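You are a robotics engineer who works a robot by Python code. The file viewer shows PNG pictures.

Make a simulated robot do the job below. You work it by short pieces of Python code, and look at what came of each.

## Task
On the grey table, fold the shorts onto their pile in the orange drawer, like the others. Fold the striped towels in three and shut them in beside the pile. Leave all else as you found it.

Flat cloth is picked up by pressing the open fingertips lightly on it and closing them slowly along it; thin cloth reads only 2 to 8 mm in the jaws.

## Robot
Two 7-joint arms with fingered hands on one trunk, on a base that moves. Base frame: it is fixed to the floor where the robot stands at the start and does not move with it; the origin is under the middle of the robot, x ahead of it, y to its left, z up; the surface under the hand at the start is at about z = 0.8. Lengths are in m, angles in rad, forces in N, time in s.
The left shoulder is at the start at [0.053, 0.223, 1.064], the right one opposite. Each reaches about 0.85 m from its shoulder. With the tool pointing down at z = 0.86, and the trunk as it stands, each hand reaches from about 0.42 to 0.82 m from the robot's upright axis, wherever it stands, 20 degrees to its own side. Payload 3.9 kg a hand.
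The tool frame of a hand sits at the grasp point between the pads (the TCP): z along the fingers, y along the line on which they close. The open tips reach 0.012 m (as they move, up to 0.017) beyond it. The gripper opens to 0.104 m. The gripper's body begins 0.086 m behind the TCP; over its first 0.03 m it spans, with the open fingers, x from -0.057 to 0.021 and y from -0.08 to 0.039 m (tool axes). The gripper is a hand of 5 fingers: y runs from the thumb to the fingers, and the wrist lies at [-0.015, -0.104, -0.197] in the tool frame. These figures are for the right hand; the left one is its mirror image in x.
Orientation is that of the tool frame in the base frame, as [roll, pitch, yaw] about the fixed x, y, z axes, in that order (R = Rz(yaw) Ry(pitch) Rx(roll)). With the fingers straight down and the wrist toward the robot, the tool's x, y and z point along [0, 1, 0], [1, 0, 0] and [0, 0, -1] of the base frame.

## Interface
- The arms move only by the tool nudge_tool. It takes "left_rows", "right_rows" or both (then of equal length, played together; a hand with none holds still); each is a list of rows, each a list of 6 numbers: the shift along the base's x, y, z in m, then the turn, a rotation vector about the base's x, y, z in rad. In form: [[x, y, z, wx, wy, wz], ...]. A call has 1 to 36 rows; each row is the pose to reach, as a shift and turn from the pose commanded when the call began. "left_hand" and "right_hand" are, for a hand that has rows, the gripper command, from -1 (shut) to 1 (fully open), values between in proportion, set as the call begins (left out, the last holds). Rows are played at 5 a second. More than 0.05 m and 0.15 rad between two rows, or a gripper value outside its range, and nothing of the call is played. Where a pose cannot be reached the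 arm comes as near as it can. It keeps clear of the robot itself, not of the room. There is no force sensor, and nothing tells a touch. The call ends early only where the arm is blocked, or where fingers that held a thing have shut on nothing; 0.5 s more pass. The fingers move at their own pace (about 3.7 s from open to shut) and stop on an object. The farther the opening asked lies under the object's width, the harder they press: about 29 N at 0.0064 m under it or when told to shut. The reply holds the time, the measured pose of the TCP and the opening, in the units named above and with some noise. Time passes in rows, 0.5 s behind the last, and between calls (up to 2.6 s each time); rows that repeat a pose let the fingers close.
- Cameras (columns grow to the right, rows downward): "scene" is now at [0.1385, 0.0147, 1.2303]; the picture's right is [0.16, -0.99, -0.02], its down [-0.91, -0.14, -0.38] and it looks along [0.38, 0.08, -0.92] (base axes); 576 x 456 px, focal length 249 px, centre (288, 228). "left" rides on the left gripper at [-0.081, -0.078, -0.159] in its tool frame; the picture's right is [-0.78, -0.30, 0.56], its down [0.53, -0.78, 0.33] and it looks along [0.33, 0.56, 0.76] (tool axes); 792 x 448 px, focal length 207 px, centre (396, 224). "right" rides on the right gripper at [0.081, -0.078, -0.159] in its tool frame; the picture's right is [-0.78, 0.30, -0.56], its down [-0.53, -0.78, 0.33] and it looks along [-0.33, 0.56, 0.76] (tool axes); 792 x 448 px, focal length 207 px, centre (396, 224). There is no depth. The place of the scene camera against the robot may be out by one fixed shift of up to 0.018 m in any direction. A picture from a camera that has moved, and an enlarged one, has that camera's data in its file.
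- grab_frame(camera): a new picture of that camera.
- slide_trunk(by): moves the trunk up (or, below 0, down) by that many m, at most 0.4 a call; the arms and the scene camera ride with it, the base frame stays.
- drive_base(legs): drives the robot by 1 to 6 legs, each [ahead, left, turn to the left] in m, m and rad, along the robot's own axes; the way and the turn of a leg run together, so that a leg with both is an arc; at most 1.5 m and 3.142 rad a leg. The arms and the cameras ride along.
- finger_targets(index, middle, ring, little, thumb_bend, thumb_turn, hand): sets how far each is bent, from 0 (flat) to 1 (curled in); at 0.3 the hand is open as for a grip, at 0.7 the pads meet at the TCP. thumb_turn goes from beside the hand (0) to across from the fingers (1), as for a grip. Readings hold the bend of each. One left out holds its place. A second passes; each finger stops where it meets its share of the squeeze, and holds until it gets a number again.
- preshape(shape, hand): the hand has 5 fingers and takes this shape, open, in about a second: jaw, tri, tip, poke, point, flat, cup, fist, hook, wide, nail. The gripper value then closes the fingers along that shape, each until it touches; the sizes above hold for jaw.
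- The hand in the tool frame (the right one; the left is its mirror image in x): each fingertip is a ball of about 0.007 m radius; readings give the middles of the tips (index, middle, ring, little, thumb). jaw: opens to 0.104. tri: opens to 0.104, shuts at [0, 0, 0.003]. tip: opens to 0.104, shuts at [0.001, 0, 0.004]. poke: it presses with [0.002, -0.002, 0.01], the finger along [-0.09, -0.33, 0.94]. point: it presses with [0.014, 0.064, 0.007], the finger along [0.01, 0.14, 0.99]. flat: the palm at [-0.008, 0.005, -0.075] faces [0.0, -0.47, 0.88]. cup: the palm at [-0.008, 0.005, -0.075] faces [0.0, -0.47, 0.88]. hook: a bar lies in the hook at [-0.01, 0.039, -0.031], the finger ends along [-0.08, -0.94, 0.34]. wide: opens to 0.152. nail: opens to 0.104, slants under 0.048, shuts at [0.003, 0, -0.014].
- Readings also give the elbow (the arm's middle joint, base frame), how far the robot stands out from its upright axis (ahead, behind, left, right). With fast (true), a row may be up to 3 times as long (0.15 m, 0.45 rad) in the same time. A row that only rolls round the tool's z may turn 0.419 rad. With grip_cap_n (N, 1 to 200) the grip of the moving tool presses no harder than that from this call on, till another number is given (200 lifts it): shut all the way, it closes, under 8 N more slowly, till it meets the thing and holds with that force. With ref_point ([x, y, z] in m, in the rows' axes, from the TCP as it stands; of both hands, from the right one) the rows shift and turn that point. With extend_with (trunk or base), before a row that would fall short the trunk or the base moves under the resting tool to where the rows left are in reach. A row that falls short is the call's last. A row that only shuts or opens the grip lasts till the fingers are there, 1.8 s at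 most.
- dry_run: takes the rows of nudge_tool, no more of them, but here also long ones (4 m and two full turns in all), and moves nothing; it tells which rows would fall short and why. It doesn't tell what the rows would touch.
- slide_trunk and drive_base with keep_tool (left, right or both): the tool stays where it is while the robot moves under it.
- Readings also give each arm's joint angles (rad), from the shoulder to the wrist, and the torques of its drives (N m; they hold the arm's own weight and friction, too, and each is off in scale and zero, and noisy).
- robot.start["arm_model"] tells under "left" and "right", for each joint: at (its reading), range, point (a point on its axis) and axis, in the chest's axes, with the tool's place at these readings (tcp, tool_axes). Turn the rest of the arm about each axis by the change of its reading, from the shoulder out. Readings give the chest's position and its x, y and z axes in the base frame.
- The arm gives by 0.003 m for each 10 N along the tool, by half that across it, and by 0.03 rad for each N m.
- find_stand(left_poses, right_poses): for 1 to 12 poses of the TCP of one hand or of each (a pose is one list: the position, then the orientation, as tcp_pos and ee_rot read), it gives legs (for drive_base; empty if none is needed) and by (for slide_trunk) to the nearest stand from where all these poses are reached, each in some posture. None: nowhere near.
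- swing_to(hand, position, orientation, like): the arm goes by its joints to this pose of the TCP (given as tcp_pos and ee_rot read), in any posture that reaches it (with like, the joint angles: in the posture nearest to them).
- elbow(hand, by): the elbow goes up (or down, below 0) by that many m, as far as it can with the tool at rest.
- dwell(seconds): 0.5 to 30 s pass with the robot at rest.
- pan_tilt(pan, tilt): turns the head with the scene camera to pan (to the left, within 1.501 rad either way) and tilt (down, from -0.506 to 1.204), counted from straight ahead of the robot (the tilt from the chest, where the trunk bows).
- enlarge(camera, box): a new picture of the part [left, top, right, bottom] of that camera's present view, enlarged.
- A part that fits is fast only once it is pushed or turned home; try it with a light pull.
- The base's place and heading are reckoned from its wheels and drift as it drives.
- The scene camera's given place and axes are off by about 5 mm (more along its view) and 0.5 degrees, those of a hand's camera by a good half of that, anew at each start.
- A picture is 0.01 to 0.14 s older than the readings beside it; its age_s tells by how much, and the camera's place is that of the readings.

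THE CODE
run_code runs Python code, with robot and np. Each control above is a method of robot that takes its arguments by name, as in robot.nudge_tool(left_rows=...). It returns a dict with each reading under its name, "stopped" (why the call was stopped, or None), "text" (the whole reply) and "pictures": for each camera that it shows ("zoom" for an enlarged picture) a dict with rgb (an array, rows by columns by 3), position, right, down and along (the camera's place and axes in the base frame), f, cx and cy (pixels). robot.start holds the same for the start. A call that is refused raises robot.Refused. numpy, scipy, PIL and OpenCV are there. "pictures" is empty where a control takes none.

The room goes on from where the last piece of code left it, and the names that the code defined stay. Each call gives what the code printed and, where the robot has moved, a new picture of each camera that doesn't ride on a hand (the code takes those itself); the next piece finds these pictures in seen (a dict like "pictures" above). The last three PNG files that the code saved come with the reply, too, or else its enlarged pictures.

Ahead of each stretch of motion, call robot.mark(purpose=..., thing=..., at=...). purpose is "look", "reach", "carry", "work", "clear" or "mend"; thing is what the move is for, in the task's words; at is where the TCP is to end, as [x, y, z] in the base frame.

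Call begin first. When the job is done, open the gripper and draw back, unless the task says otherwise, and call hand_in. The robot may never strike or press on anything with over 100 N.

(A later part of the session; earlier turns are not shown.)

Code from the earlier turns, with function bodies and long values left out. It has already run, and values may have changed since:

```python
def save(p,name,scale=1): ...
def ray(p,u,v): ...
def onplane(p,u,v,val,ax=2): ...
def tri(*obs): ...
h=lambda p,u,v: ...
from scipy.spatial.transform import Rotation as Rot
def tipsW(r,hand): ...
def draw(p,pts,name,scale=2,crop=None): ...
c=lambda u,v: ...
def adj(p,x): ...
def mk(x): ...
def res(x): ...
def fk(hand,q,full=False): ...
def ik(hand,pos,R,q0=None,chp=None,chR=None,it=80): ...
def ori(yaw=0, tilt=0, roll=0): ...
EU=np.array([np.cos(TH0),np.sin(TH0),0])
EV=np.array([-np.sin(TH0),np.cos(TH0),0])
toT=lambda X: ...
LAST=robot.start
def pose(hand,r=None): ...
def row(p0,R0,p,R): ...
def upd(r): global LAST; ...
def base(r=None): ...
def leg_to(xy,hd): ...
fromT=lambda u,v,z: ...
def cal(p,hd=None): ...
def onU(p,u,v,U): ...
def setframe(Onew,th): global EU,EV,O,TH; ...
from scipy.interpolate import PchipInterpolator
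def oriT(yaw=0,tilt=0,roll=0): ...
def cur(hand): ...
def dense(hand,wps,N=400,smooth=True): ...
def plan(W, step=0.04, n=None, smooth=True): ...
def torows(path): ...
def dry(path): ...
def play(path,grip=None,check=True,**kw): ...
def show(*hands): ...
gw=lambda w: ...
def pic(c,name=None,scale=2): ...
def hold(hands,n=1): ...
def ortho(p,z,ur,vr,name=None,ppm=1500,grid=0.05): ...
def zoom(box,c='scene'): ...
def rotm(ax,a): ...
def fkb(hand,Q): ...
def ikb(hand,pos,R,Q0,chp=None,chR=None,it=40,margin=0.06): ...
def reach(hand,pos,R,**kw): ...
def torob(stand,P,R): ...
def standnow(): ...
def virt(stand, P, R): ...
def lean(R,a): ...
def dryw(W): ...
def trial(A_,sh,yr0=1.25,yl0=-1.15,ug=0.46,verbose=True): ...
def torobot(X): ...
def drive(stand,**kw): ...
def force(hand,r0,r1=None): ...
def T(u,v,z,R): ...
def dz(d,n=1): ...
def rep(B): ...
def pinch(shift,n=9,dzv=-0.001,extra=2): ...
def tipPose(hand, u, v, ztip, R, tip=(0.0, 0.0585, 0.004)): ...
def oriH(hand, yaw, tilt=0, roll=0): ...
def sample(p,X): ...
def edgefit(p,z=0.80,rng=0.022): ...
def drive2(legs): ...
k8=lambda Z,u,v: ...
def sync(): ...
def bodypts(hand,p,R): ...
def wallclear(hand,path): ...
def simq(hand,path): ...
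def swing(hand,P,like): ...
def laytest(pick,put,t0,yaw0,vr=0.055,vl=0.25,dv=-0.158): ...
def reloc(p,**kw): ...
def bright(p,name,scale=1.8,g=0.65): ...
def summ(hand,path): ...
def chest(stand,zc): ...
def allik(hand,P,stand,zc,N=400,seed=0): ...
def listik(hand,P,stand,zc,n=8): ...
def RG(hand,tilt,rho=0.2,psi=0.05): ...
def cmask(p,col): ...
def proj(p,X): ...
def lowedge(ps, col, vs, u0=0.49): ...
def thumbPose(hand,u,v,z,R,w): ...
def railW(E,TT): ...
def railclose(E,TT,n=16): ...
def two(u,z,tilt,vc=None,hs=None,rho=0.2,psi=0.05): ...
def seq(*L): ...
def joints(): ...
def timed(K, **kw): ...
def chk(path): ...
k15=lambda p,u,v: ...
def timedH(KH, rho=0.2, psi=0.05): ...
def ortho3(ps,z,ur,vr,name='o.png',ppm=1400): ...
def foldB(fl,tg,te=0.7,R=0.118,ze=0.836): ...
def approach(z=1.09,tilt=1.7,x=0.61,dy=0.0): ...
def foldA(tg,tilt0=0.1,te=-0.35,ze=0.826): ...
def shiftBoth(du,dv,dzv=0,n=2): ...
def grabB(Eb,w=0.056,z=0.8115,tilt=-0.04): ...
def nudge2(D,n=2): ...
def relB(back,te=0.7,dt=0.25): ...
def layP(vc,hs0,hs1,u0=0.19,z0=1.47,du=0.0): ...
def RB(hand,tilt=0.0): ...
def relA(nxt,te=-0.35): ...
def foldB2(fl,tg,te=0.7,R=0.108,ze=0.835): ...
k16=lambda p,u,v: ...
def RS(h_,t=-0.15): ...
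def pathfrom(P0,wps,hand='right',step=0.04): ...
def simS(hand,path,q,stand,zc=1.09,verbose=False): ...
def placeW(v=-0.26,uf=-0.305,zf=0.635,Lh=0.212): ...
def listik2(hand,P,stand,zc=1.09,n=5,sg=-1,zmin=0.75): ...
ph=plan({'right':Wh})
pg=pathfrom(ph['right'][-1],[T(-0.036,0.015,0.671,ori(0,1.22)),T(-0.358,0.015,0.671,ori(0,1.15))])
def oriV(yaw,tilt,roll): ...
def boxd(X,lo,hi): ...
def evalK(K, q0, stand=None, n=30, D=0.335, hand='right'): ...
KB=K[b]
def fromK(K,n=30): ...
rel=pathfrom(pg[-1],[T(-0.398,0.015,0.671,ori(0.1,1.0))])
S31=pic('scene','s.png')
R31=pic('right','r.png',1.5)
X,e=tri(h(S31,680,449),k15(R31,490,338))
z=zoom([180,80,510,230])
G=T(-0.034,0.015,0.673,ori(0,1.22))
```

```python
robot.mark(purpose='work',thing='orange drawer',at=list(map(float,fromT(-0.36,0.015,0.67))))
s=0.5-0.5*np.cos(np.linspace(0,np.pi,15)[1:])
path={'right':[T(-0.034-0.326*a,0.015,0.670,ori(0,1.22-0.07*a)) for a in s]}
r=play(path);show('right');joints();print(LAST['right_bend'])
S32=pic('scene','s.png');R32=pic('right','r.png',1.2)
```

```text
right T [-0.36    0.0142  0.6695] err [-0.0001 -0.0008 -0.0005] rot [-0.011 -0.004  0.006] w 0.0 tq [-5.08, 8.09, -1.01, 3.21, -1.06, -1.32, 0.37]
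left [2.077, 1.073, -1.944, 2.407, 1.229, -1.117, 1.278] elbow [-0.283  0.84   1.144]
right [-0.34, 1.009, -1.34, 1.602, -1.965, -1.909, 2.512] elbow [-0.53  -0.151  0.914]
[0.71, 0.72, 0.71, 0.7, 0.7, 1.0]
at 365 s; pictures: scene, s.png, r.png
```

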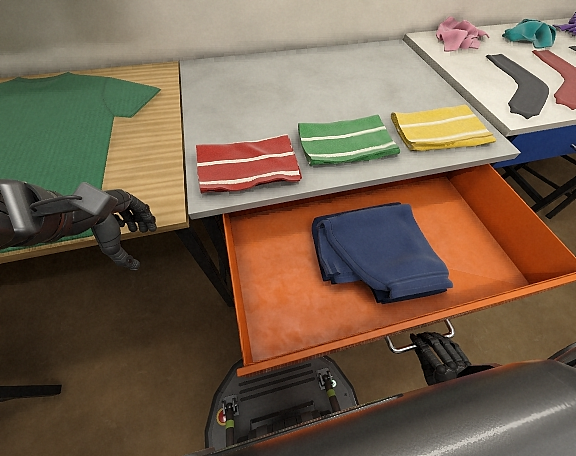

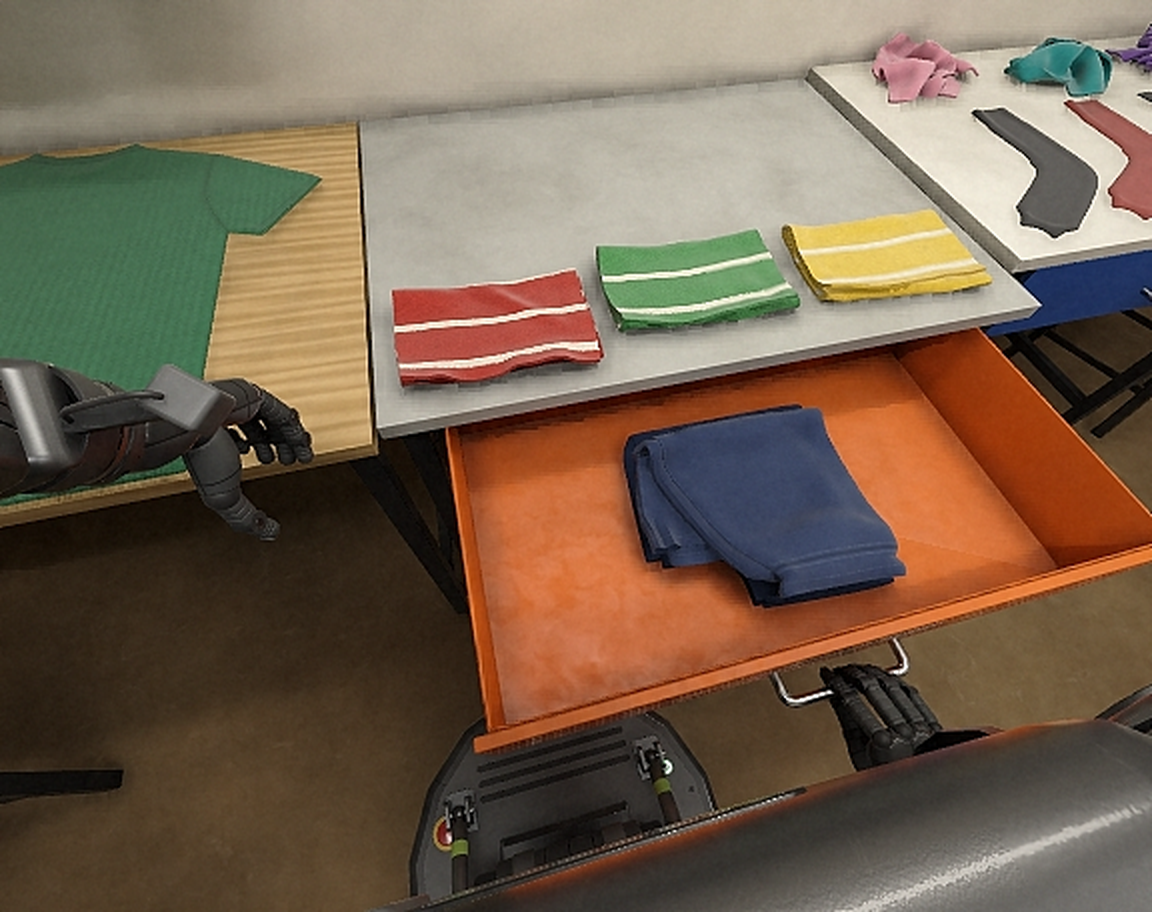

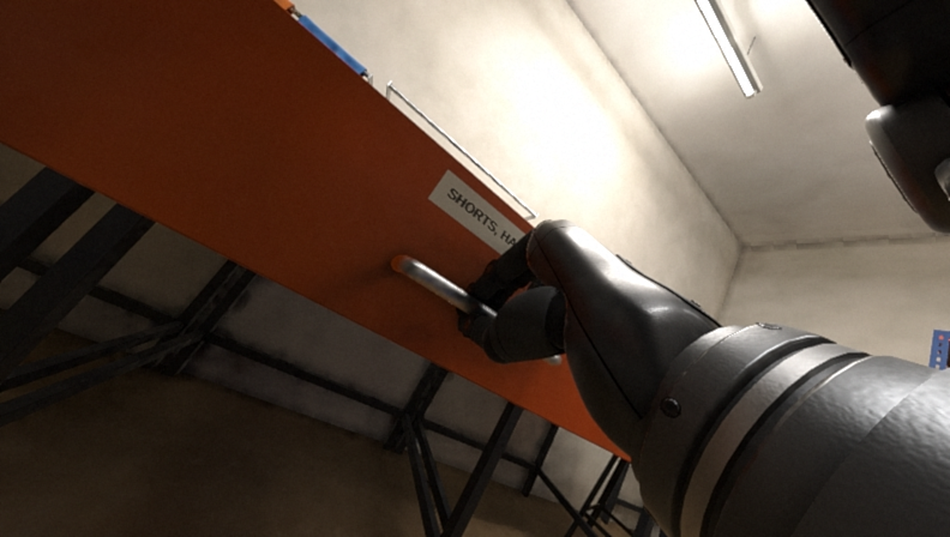

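```python
print('front',toT(onplane(S32,600/2,722/2,0.774)).round(3))
def RP(yaw=1.55,tilt=-0.07,roll=0.08):
    return Rot.from_euler('z',yaw).as_matrix()@lean(ori(0,0,roll),tilt)
K=KB.copy();K[0]=[-0.40,0.015,0.671,0.1,1.0,0];K[-1]=[0.11,0.3875,0.865,1.5,-0.05,0.0]
G=cur('right');rel=[G]*5+plan({'right':[T(-0.40,0.015,0.671,ori(0.1,1.0))]},step=0.016)['right']
go=fromK(K,30);go[-1]=T(0.11,0.3875,0.862,RP(1.52))
chk({'right':rel+go})
```

```text
front [-0.341  0.285  0.774]
right 39 step 0.061 rot 0.231 ('err 0.0000', 'qmin', array([-0.51, -0.09, -1.58,  0.59, -2.32, -1.9 , -0.94]), 'qmax', array([ 1.46,  1.87, -0.69,  2.36,  1.36, -0.98,  2.51]), 'elbow zmin 0.912', 'wrist zmin 0.655', 'qend', array([ 1.46, -0.09, -0.88,  0.59,  1.36, -1.47, -0.94]))
every row is in reach
at 365 s; pictures: scene
```

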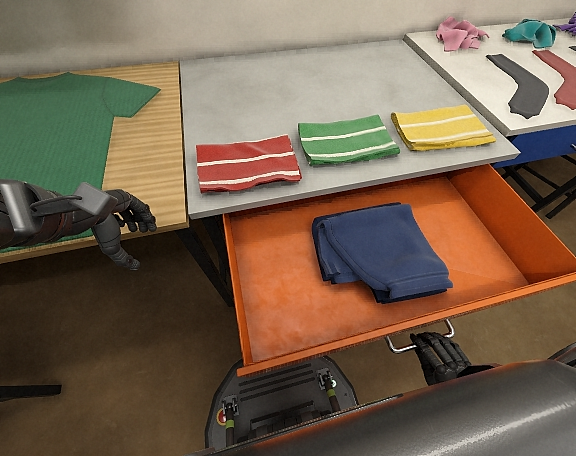

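```python
def RP(yaw=1.5,tilt=-0.07,roll=0.02):
    return Rot.from_euler('z',yaw).as_matrix()@lean(ori(0,0,roll),tilt)
K[-1]=[0.11,0.3875,0.858,1.5,-0.07,0.02]
go=pathfrom(rel[-1],fromK(K,25),step=0.045);chk({'right':rel+go})
robot.mark(purpose='clear',thing='orange drawer handle',at=list(map(float,rel[-1][0])))
r=play({'right':rel},{'right':gw(0.065)})
robot.mark(purpose='reach',thing='striped towel (red)',at=list(map(float,fromT(0.11,0.3875,0.812))))
r=play({'right':go});show('right');joints()
S33=pic('scene');R33=pic('right');bright(R33,'r.png',1.5,0.7);L33=pic('left');bright(L33,'l.png',1.5,0.7)
ortho3([R33,L33],0.806,(0.0,0.25),(0.14,0.48),ppm=2000)
```

```text
right 37 step 0.045 rot 0.142 ('err 0.0000', 'qmin', array([-0.51, -0.04, -1.57,  0.74, -2.31, -1.9 , -0.88]), 'qmax', array([ 1.41,  1.87, -0.67,  2.36,  1.31, -0.97,  2.51]), 'elbow zmin 0.912', 'wrist zmin 0.655', 'qend', array([ 1.41, -0.04, -0.88,  0.74,  1.31, -1.44, -0.88]))
every row is in reach
right T [0.1095 0.3872 0.8573] err [-0.0006 -0.0002 -0.0007] rot [-0.002 -0.001 -0.   ] w 0.0663 tq [18.65, -0.17, 4.47, 3.76, 0.48, 0.42, 0.04]
left [2.079, 1.073, -1.943, 2.41, 1.23, -1.121, 1.281] elbow [-0.283  0.84   1.144]
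right [1.403, -0.016, -0.888, 0.799, 1.314, -1.442, -0.852] elbow [-0.13   0.135  1.004]
at 376 s; pictures: scene, r.png, l.png, o.png
```

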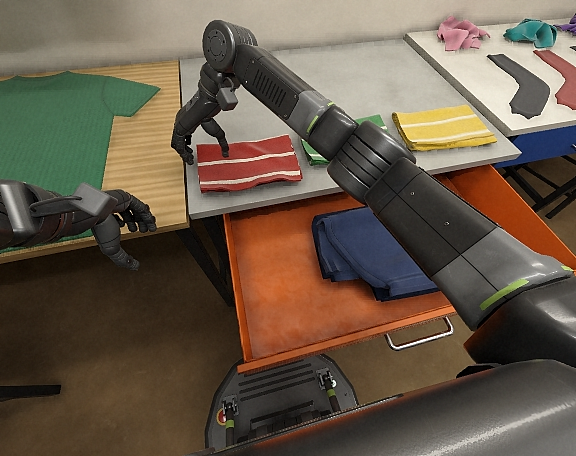

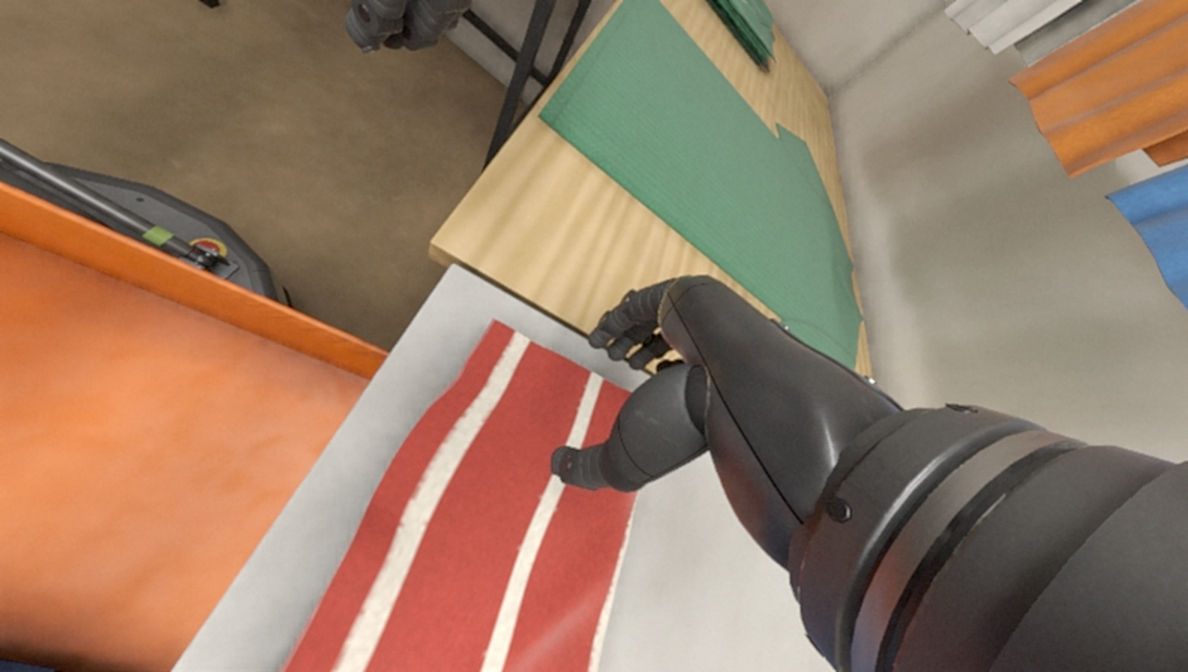

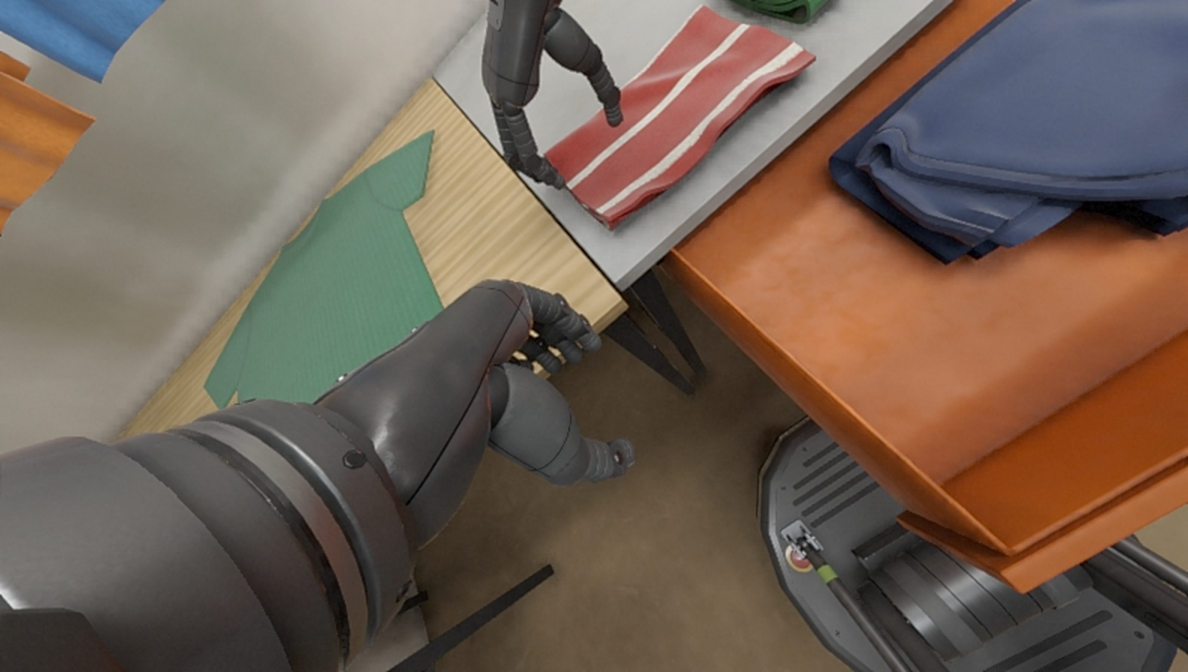

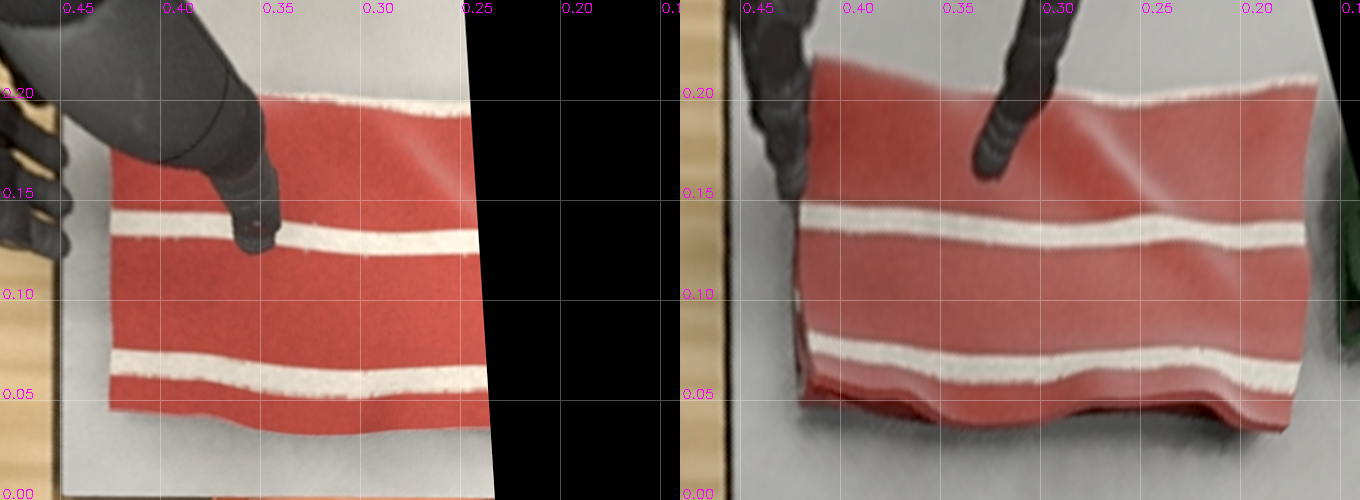

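```python
def grabS(u,ve,yaw=1.5,w=0.066,z=0.812):
    v=ve+0.003-w/2;R=RP(yaw)
    path=plan({'right':[T(u,v,0.835,R),T(u,v,0.82,R)]},step=0.014);path['right']+=[T(u,v,z,R)]*2
    B0=LAST;play(path,{'right':gw(w)});p,R_=pose('right')
    print('err',(p-cur('right')[0]).round(4),'F',force('right',B0),'tips',(tipsW(LAST,'right')[:,2]-0.007).round(4));return B0
B0=grabS(0.108,0.422)
L33=pic('left');z=zoom([290,40,490,170],'left');bright(z,'a.png',1.4,0.6);R33=pic('right');bright(R33,'r.png',1.5,0.7)
```

```text
err [-0.0001  0.0004  0.0023] F [0.  0.1 5.2] tips [0.7999 0.7998 0.8031 0.8157 0.8076]
at 377 s; pictures: scene, a.png, r.png
```

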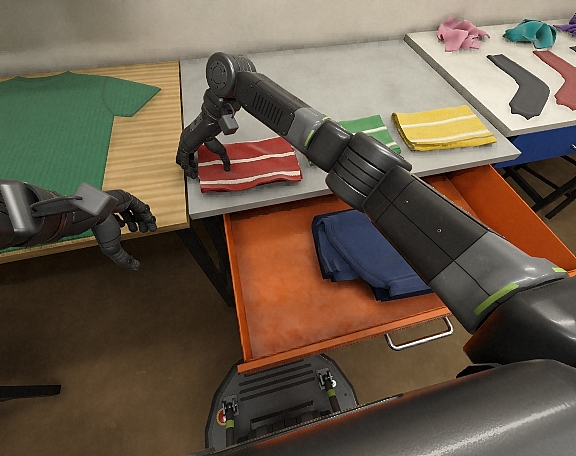

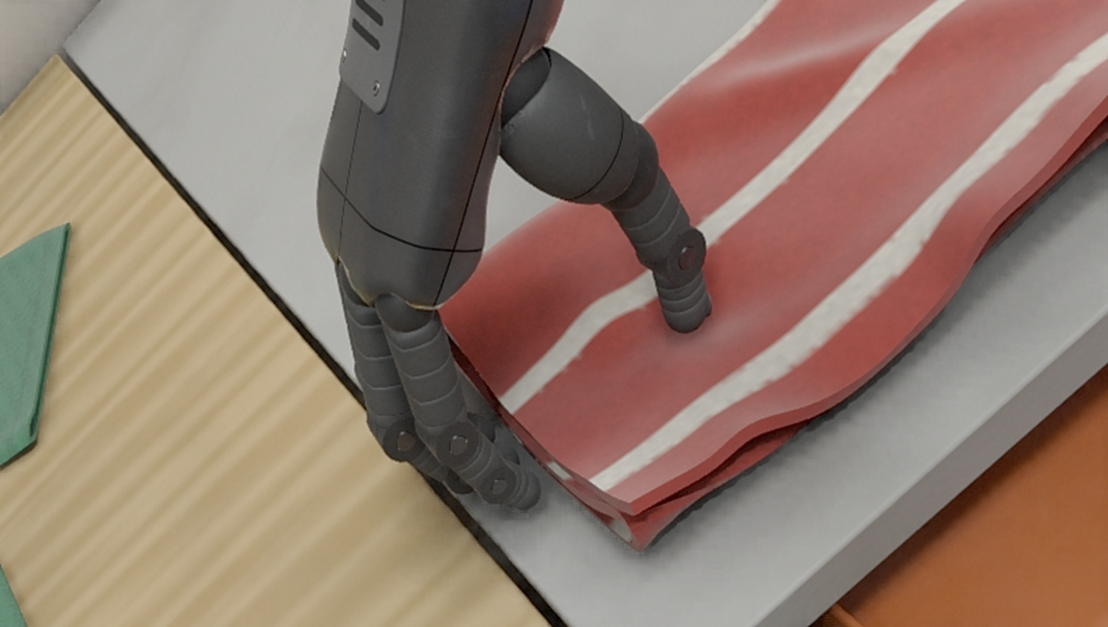

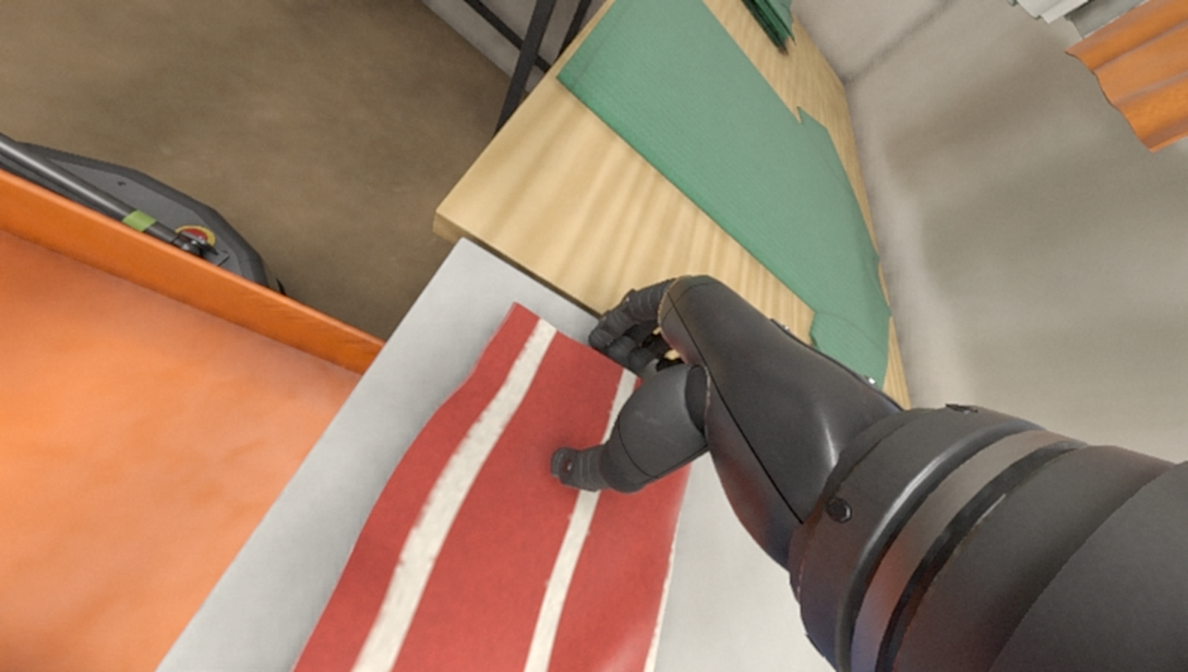

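```python
def pinchS(yaw=1.5,sh=0.026,n=11):
    p,R=cur('right');d=-sh*(np.cos(yaw)*EU+np.sin(yaw)*EV)
    path=[(p+d*min(1,(i+1)/n)+np.array([0,0,-0.002*min(1,(i+1)/5)]),R) for i in range(n+2)]
    r=play({'right':path},{'right':-1},check=False);p,R_=pose('right')
    print('err',(p-cur('right')[0]).round(4),'F',force('right',B0),'tips',(tipsW(LAST,'right')[:,2]-0.007).round(4),'w',LAST['right_grip_width'],LAST['right_bend'],LAST['right_fingertips'])
pinchS()
z=zoom([290,40,490,170],'left');bright(z,'a.png',1.4,0.6);z=zoom([300,170,520,330],'right');bright(z,'r.png',1.4,0.6)
z=zoom([170,120,290,215]);bright(z,'z.png',1.6,0.6)
```

```text
err [0.0001 0.0001 0.0052] F [-0.3 -0.9  9.9] tips [0.8041 0.8041 0.8065 0.8167 0.8066] w 0.0066 [0.7, 0.71, 0.71, 0.45, 0.58, 1.0] [[0.007, 0.0017, 0.0041], [-0.0105, 0.0027, 0.0038], [-0.027, 0.0008, 0.0013], [-0.0424, 0.0426, -0.0123], [0.0002, -0.0218, 0.0032]]
at 381 s; pictures: scene, a.png, r.png, z.png
```

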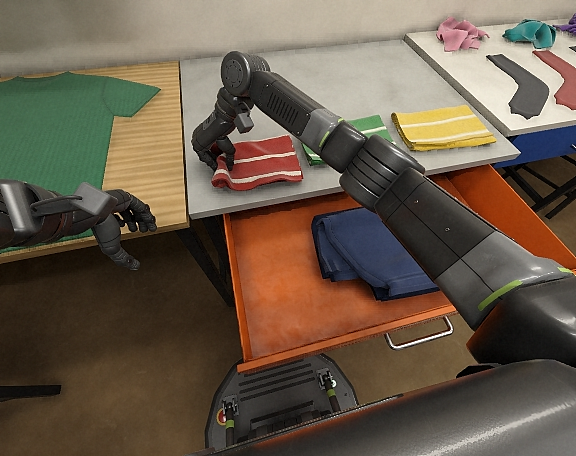

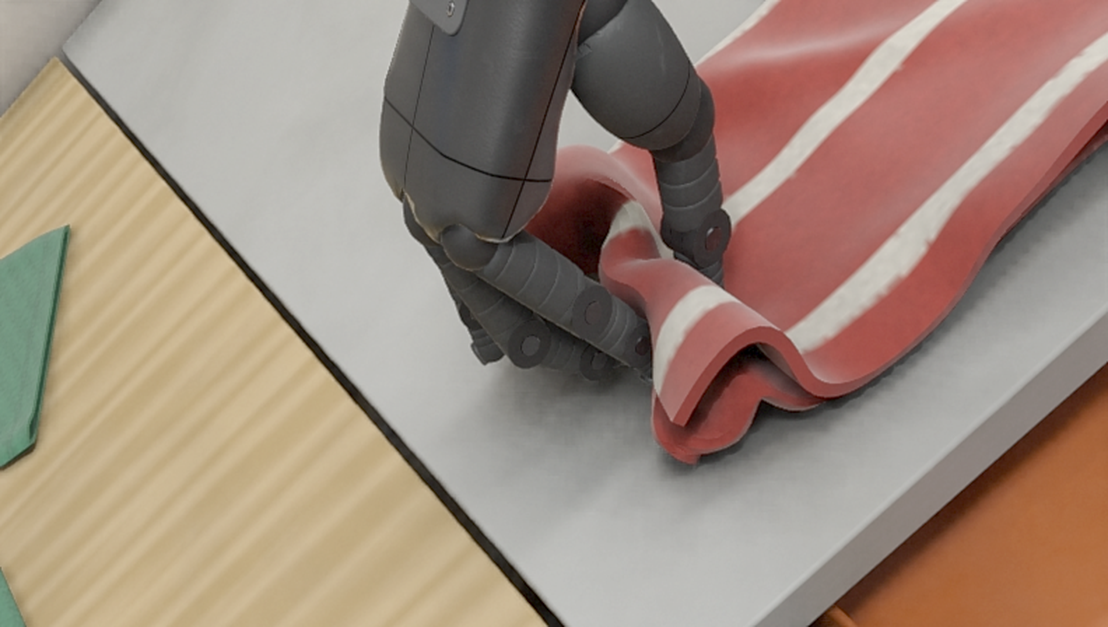

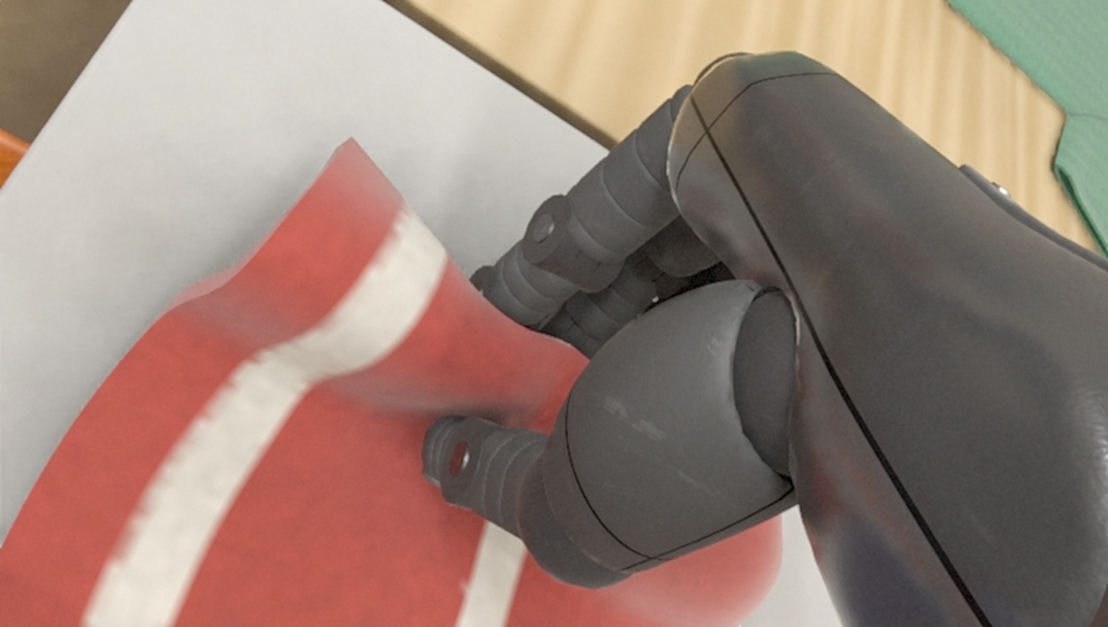

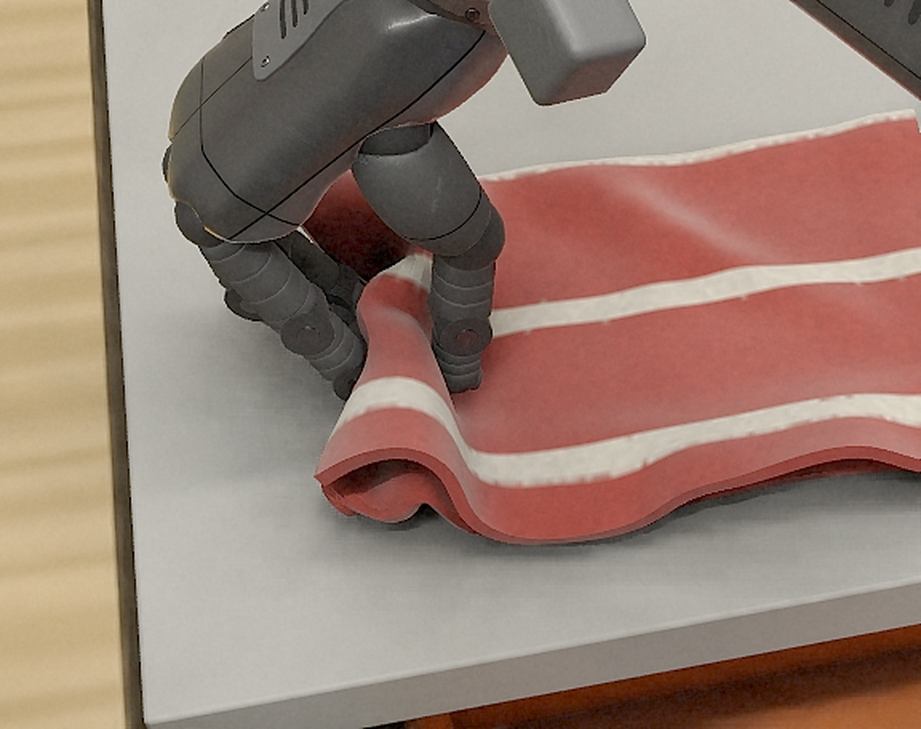

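```python
def liftS(yaw=1.5):
    p,R=cur('right');d=-(np.cos(yaw)*EU+np.sin(yaw)*EV);Zz=np.array([0,0,1.])
    return {'right':[(p+d*a+Zz*b,R) for a,b in [(0,0.005),(0,0.009),(0,0.012),(0,0.02),(0.002,0.035),(0.006,0.055),(0.012,0.075),(0.018,0.09)]]}
robot.mark(purpose='carry',thing='striped towel (red)',at=list(map(float,fromT(-0.07,-0.26,0.655))))
r=play(liftS());print(LAST['right_grip_width'],LAST['right_bend'],LAST['right_fingertips'])
z=zoom([290,10,510,170],'left');bright(z,'a.png',1.4,0.6);R33=pic('right');bright(R33,'r.png',1.4,0.6)
z=zoom([170,95,310,205]);bright(z,'z.png',1.6,0.6)
```

```text
0.0 [0.7, 0.71, 0.71, 0.45, 0.62, 1.0] [[0.0071, 0.0031, 0.0036], [-0.0114, 0.0017, 0.0045], [-0.0282, 0.0009, 0.0012], [-0.0433, 0.0405, -0.0122], [-0.0004, -0.02, 0.0029]]
at 383 s; pictures: scene, a.png, r.png, z.png
```

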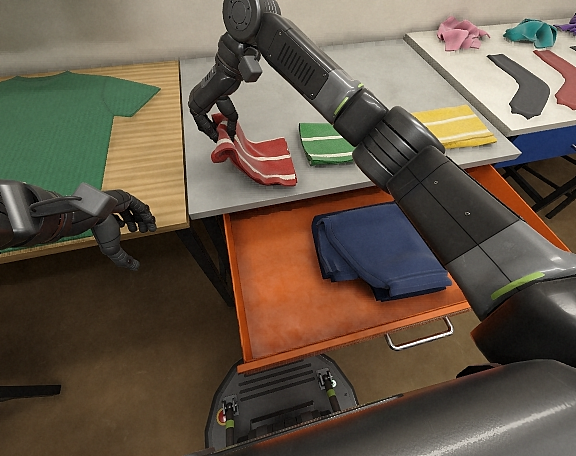

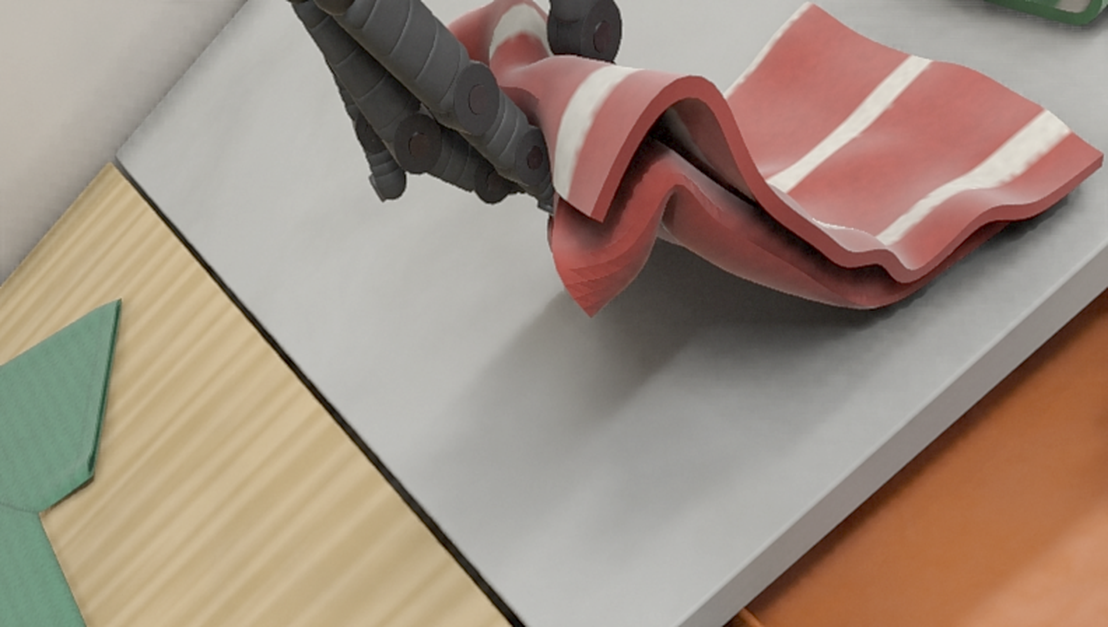

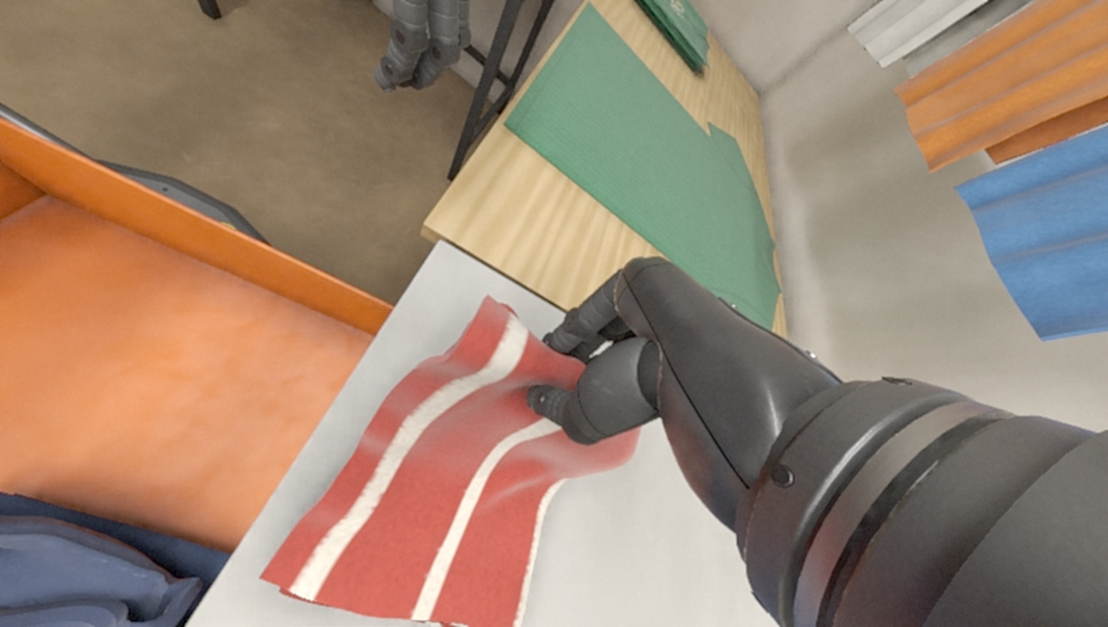

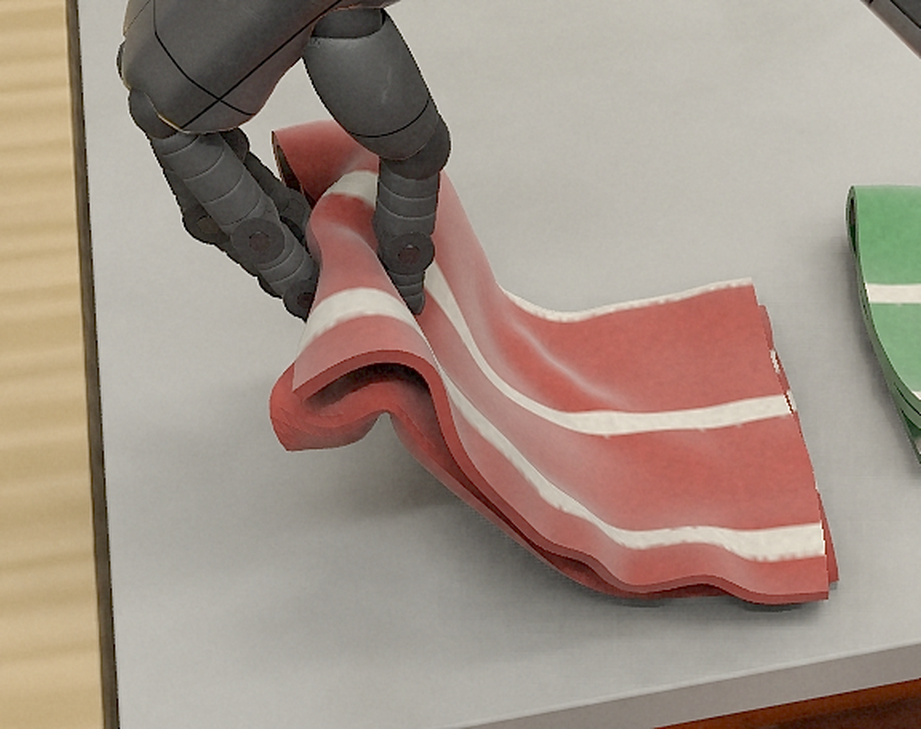

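```python
def carryP(yaw0=1.5):
    p0=toT(cur('right')[0]);st=standnow()
    return plan({'right':[T(p0[0]-0.003,p0[1]-0.06,1.0,RP(yaw0)),T(p0[0]-0.04,p0[1]-0.13,1.055,RP(yaw0-0.25)),T((p0[0]+st[0]+0.45)/2-0.03,(p0[1]-0.13+st[1]-0.36)/2,1.06,RP(0.65)),T(st[0]+0.45,st[1]-0.36,1.04,RP(0.0,-0.1))]},step=0.035)
path=carryP();chk(path)
r=play(path);joints()
Sx=pic('scene');save(Sx,'s0.png',1.5)
r=drive((-0.585,0.10,0));show('right')
S34=pic('scene','s.png');reloc(S34);L34=pic('left');bright(L34,'l.png',1.4,0.7)
```

```text
right 18 step 0.037 rot 0.107 ('err 0.0000', 'qmin', array([ 1.35,  0.12, -0.88,  0.92,  1.33, -1.81, -0.79]), 'qmax', array([ 1.61,  1.15, -0.57,  1.93,  1.5 , -1.57,  0.59]), 'elbow zmin 1.035', 'wrist zmin 1.136', 'qend', array([ 1.35,  1.15, -0.57,  1.93,  1.33, -1.81,  0.59]))
every row is in reach
left [2.08, 1.075, -1.943, 2.409, 1.234, -1.121, 1.276] elbow [-0.283  0.841  1.144]
right [1.372, 1.159, -0.6, 1.929, 1.342, -1.801, 0.59] elbow [-0.31  -0.181  1.056]
leg [-0.095 -0.244  0.008] stand [-0.5841  0.0957  0.0027]
right T [-0.127  -0.2543  1.0392] err [0. 0. 0.] rot [0. 0. 0.] w 0.0 tq [10.29, 4.52, 6.29, -0.28, -0.46, 0.53, 0.17]
front n 37 du 0.0025 slope -0.0028 left 18 0.0057 right 17 -0.0004
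stand [-0.5863  0.0917 -0.0001]
at 392 s; pictures: scene, s0.png, s.png, l.png
```

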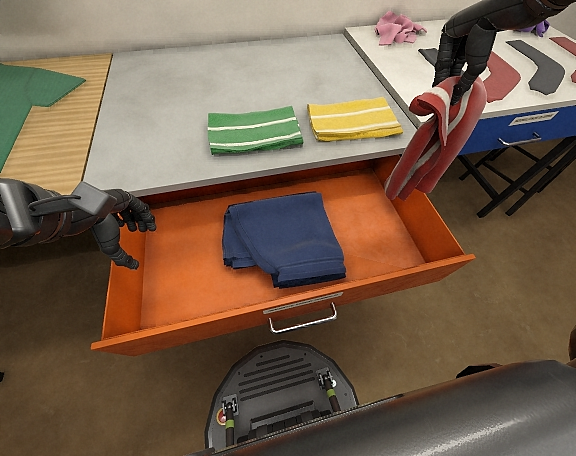

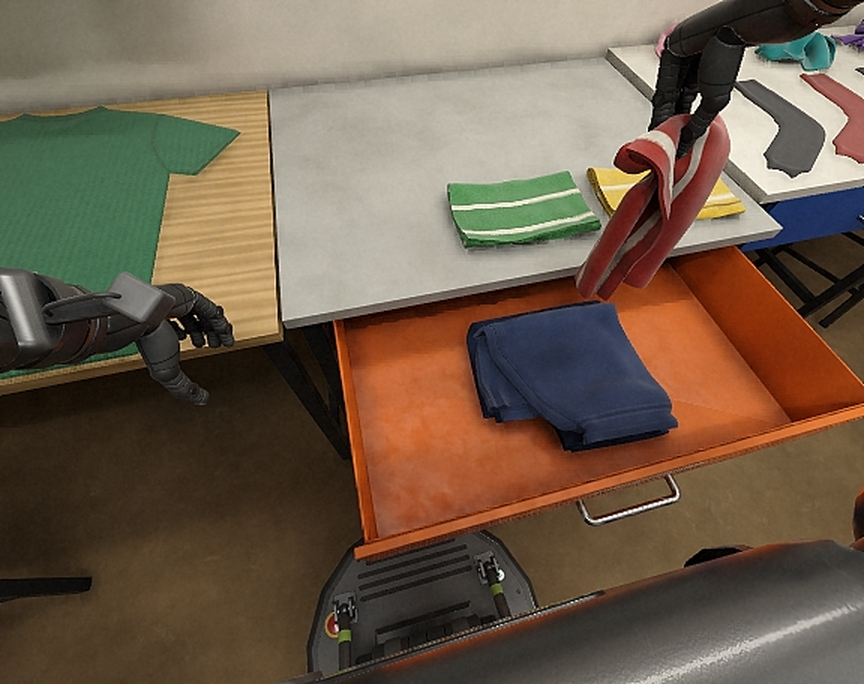

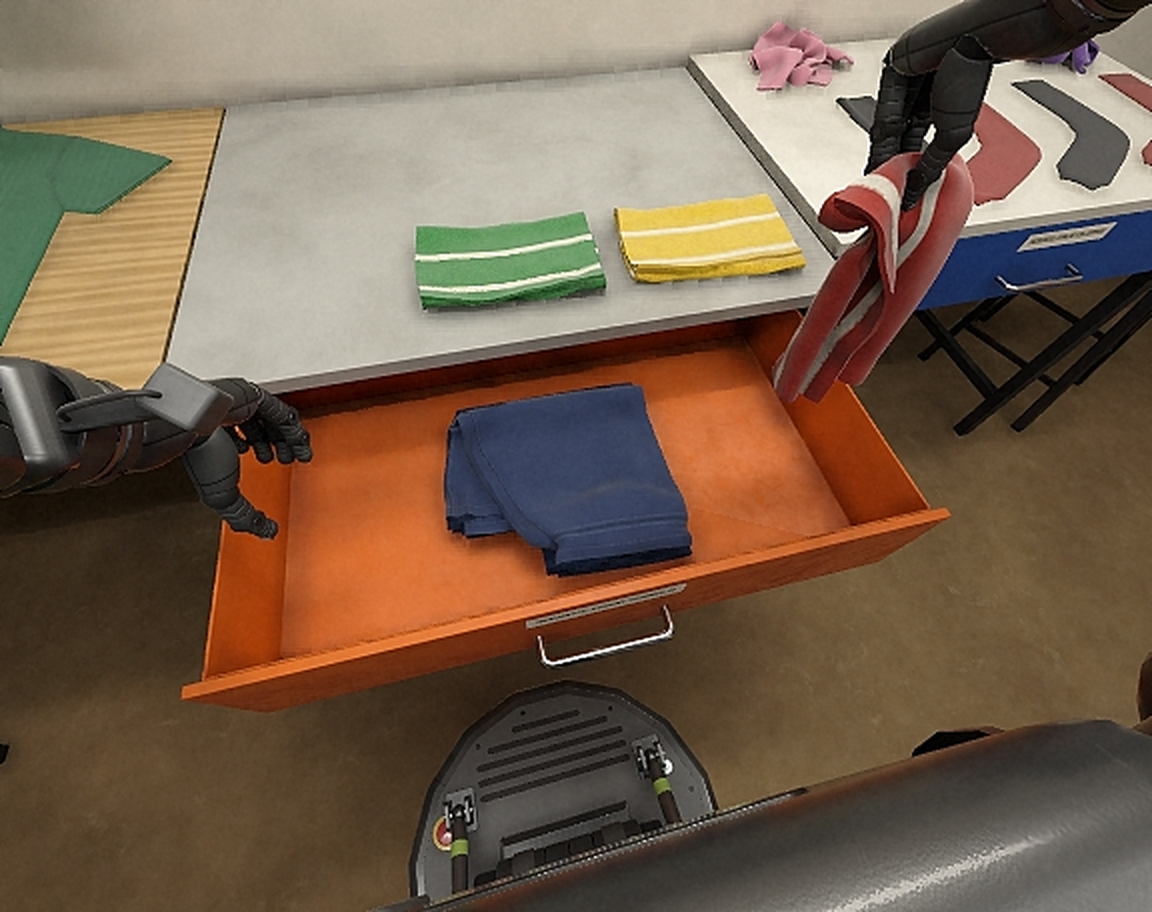

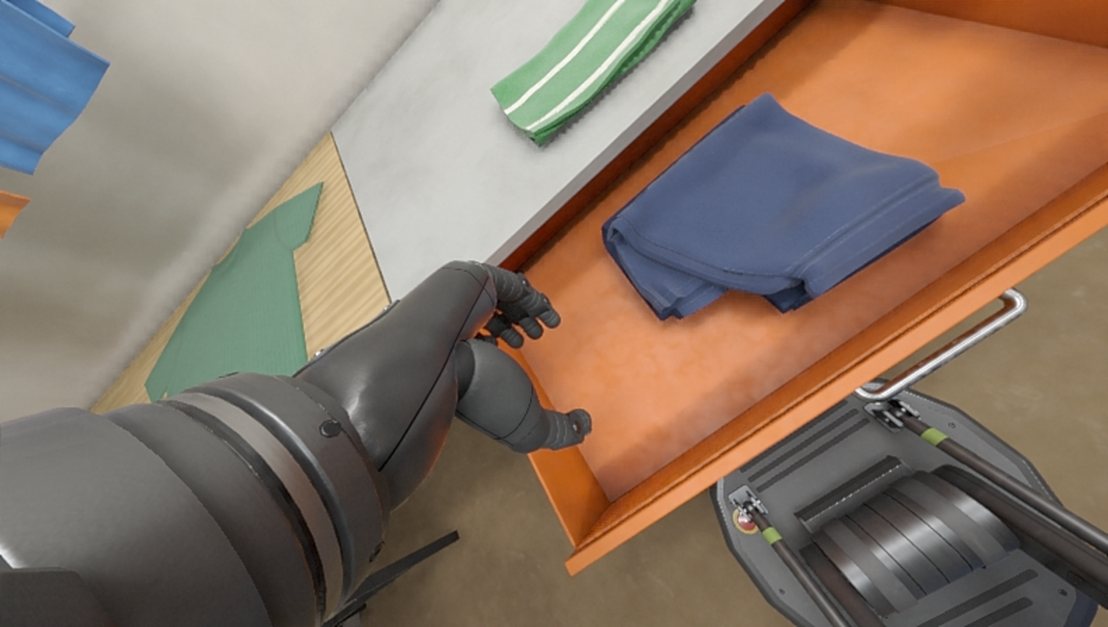

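```python
Za=zoom([365,55,525,215]);bright(Za,'a.png',1.8,0.6)
R34=pic('right');bright(R34,'r.png',1.8,0.6);show('right')
ortho(S34,0.632,(-0.36,0.1),(-0.42,0.42),'o.png',ppm=1400)
```

```text
right T [-0.1302 -0.2595  1.0392] err [0. 0. 0.] rot [0. 0. 0.] w 0.0 tq [10.29, 4.52, 6.29, -0.28, -0.46, 0.53, 0.17]
at 394 s; pictures: a.png, r.png, o.png
```

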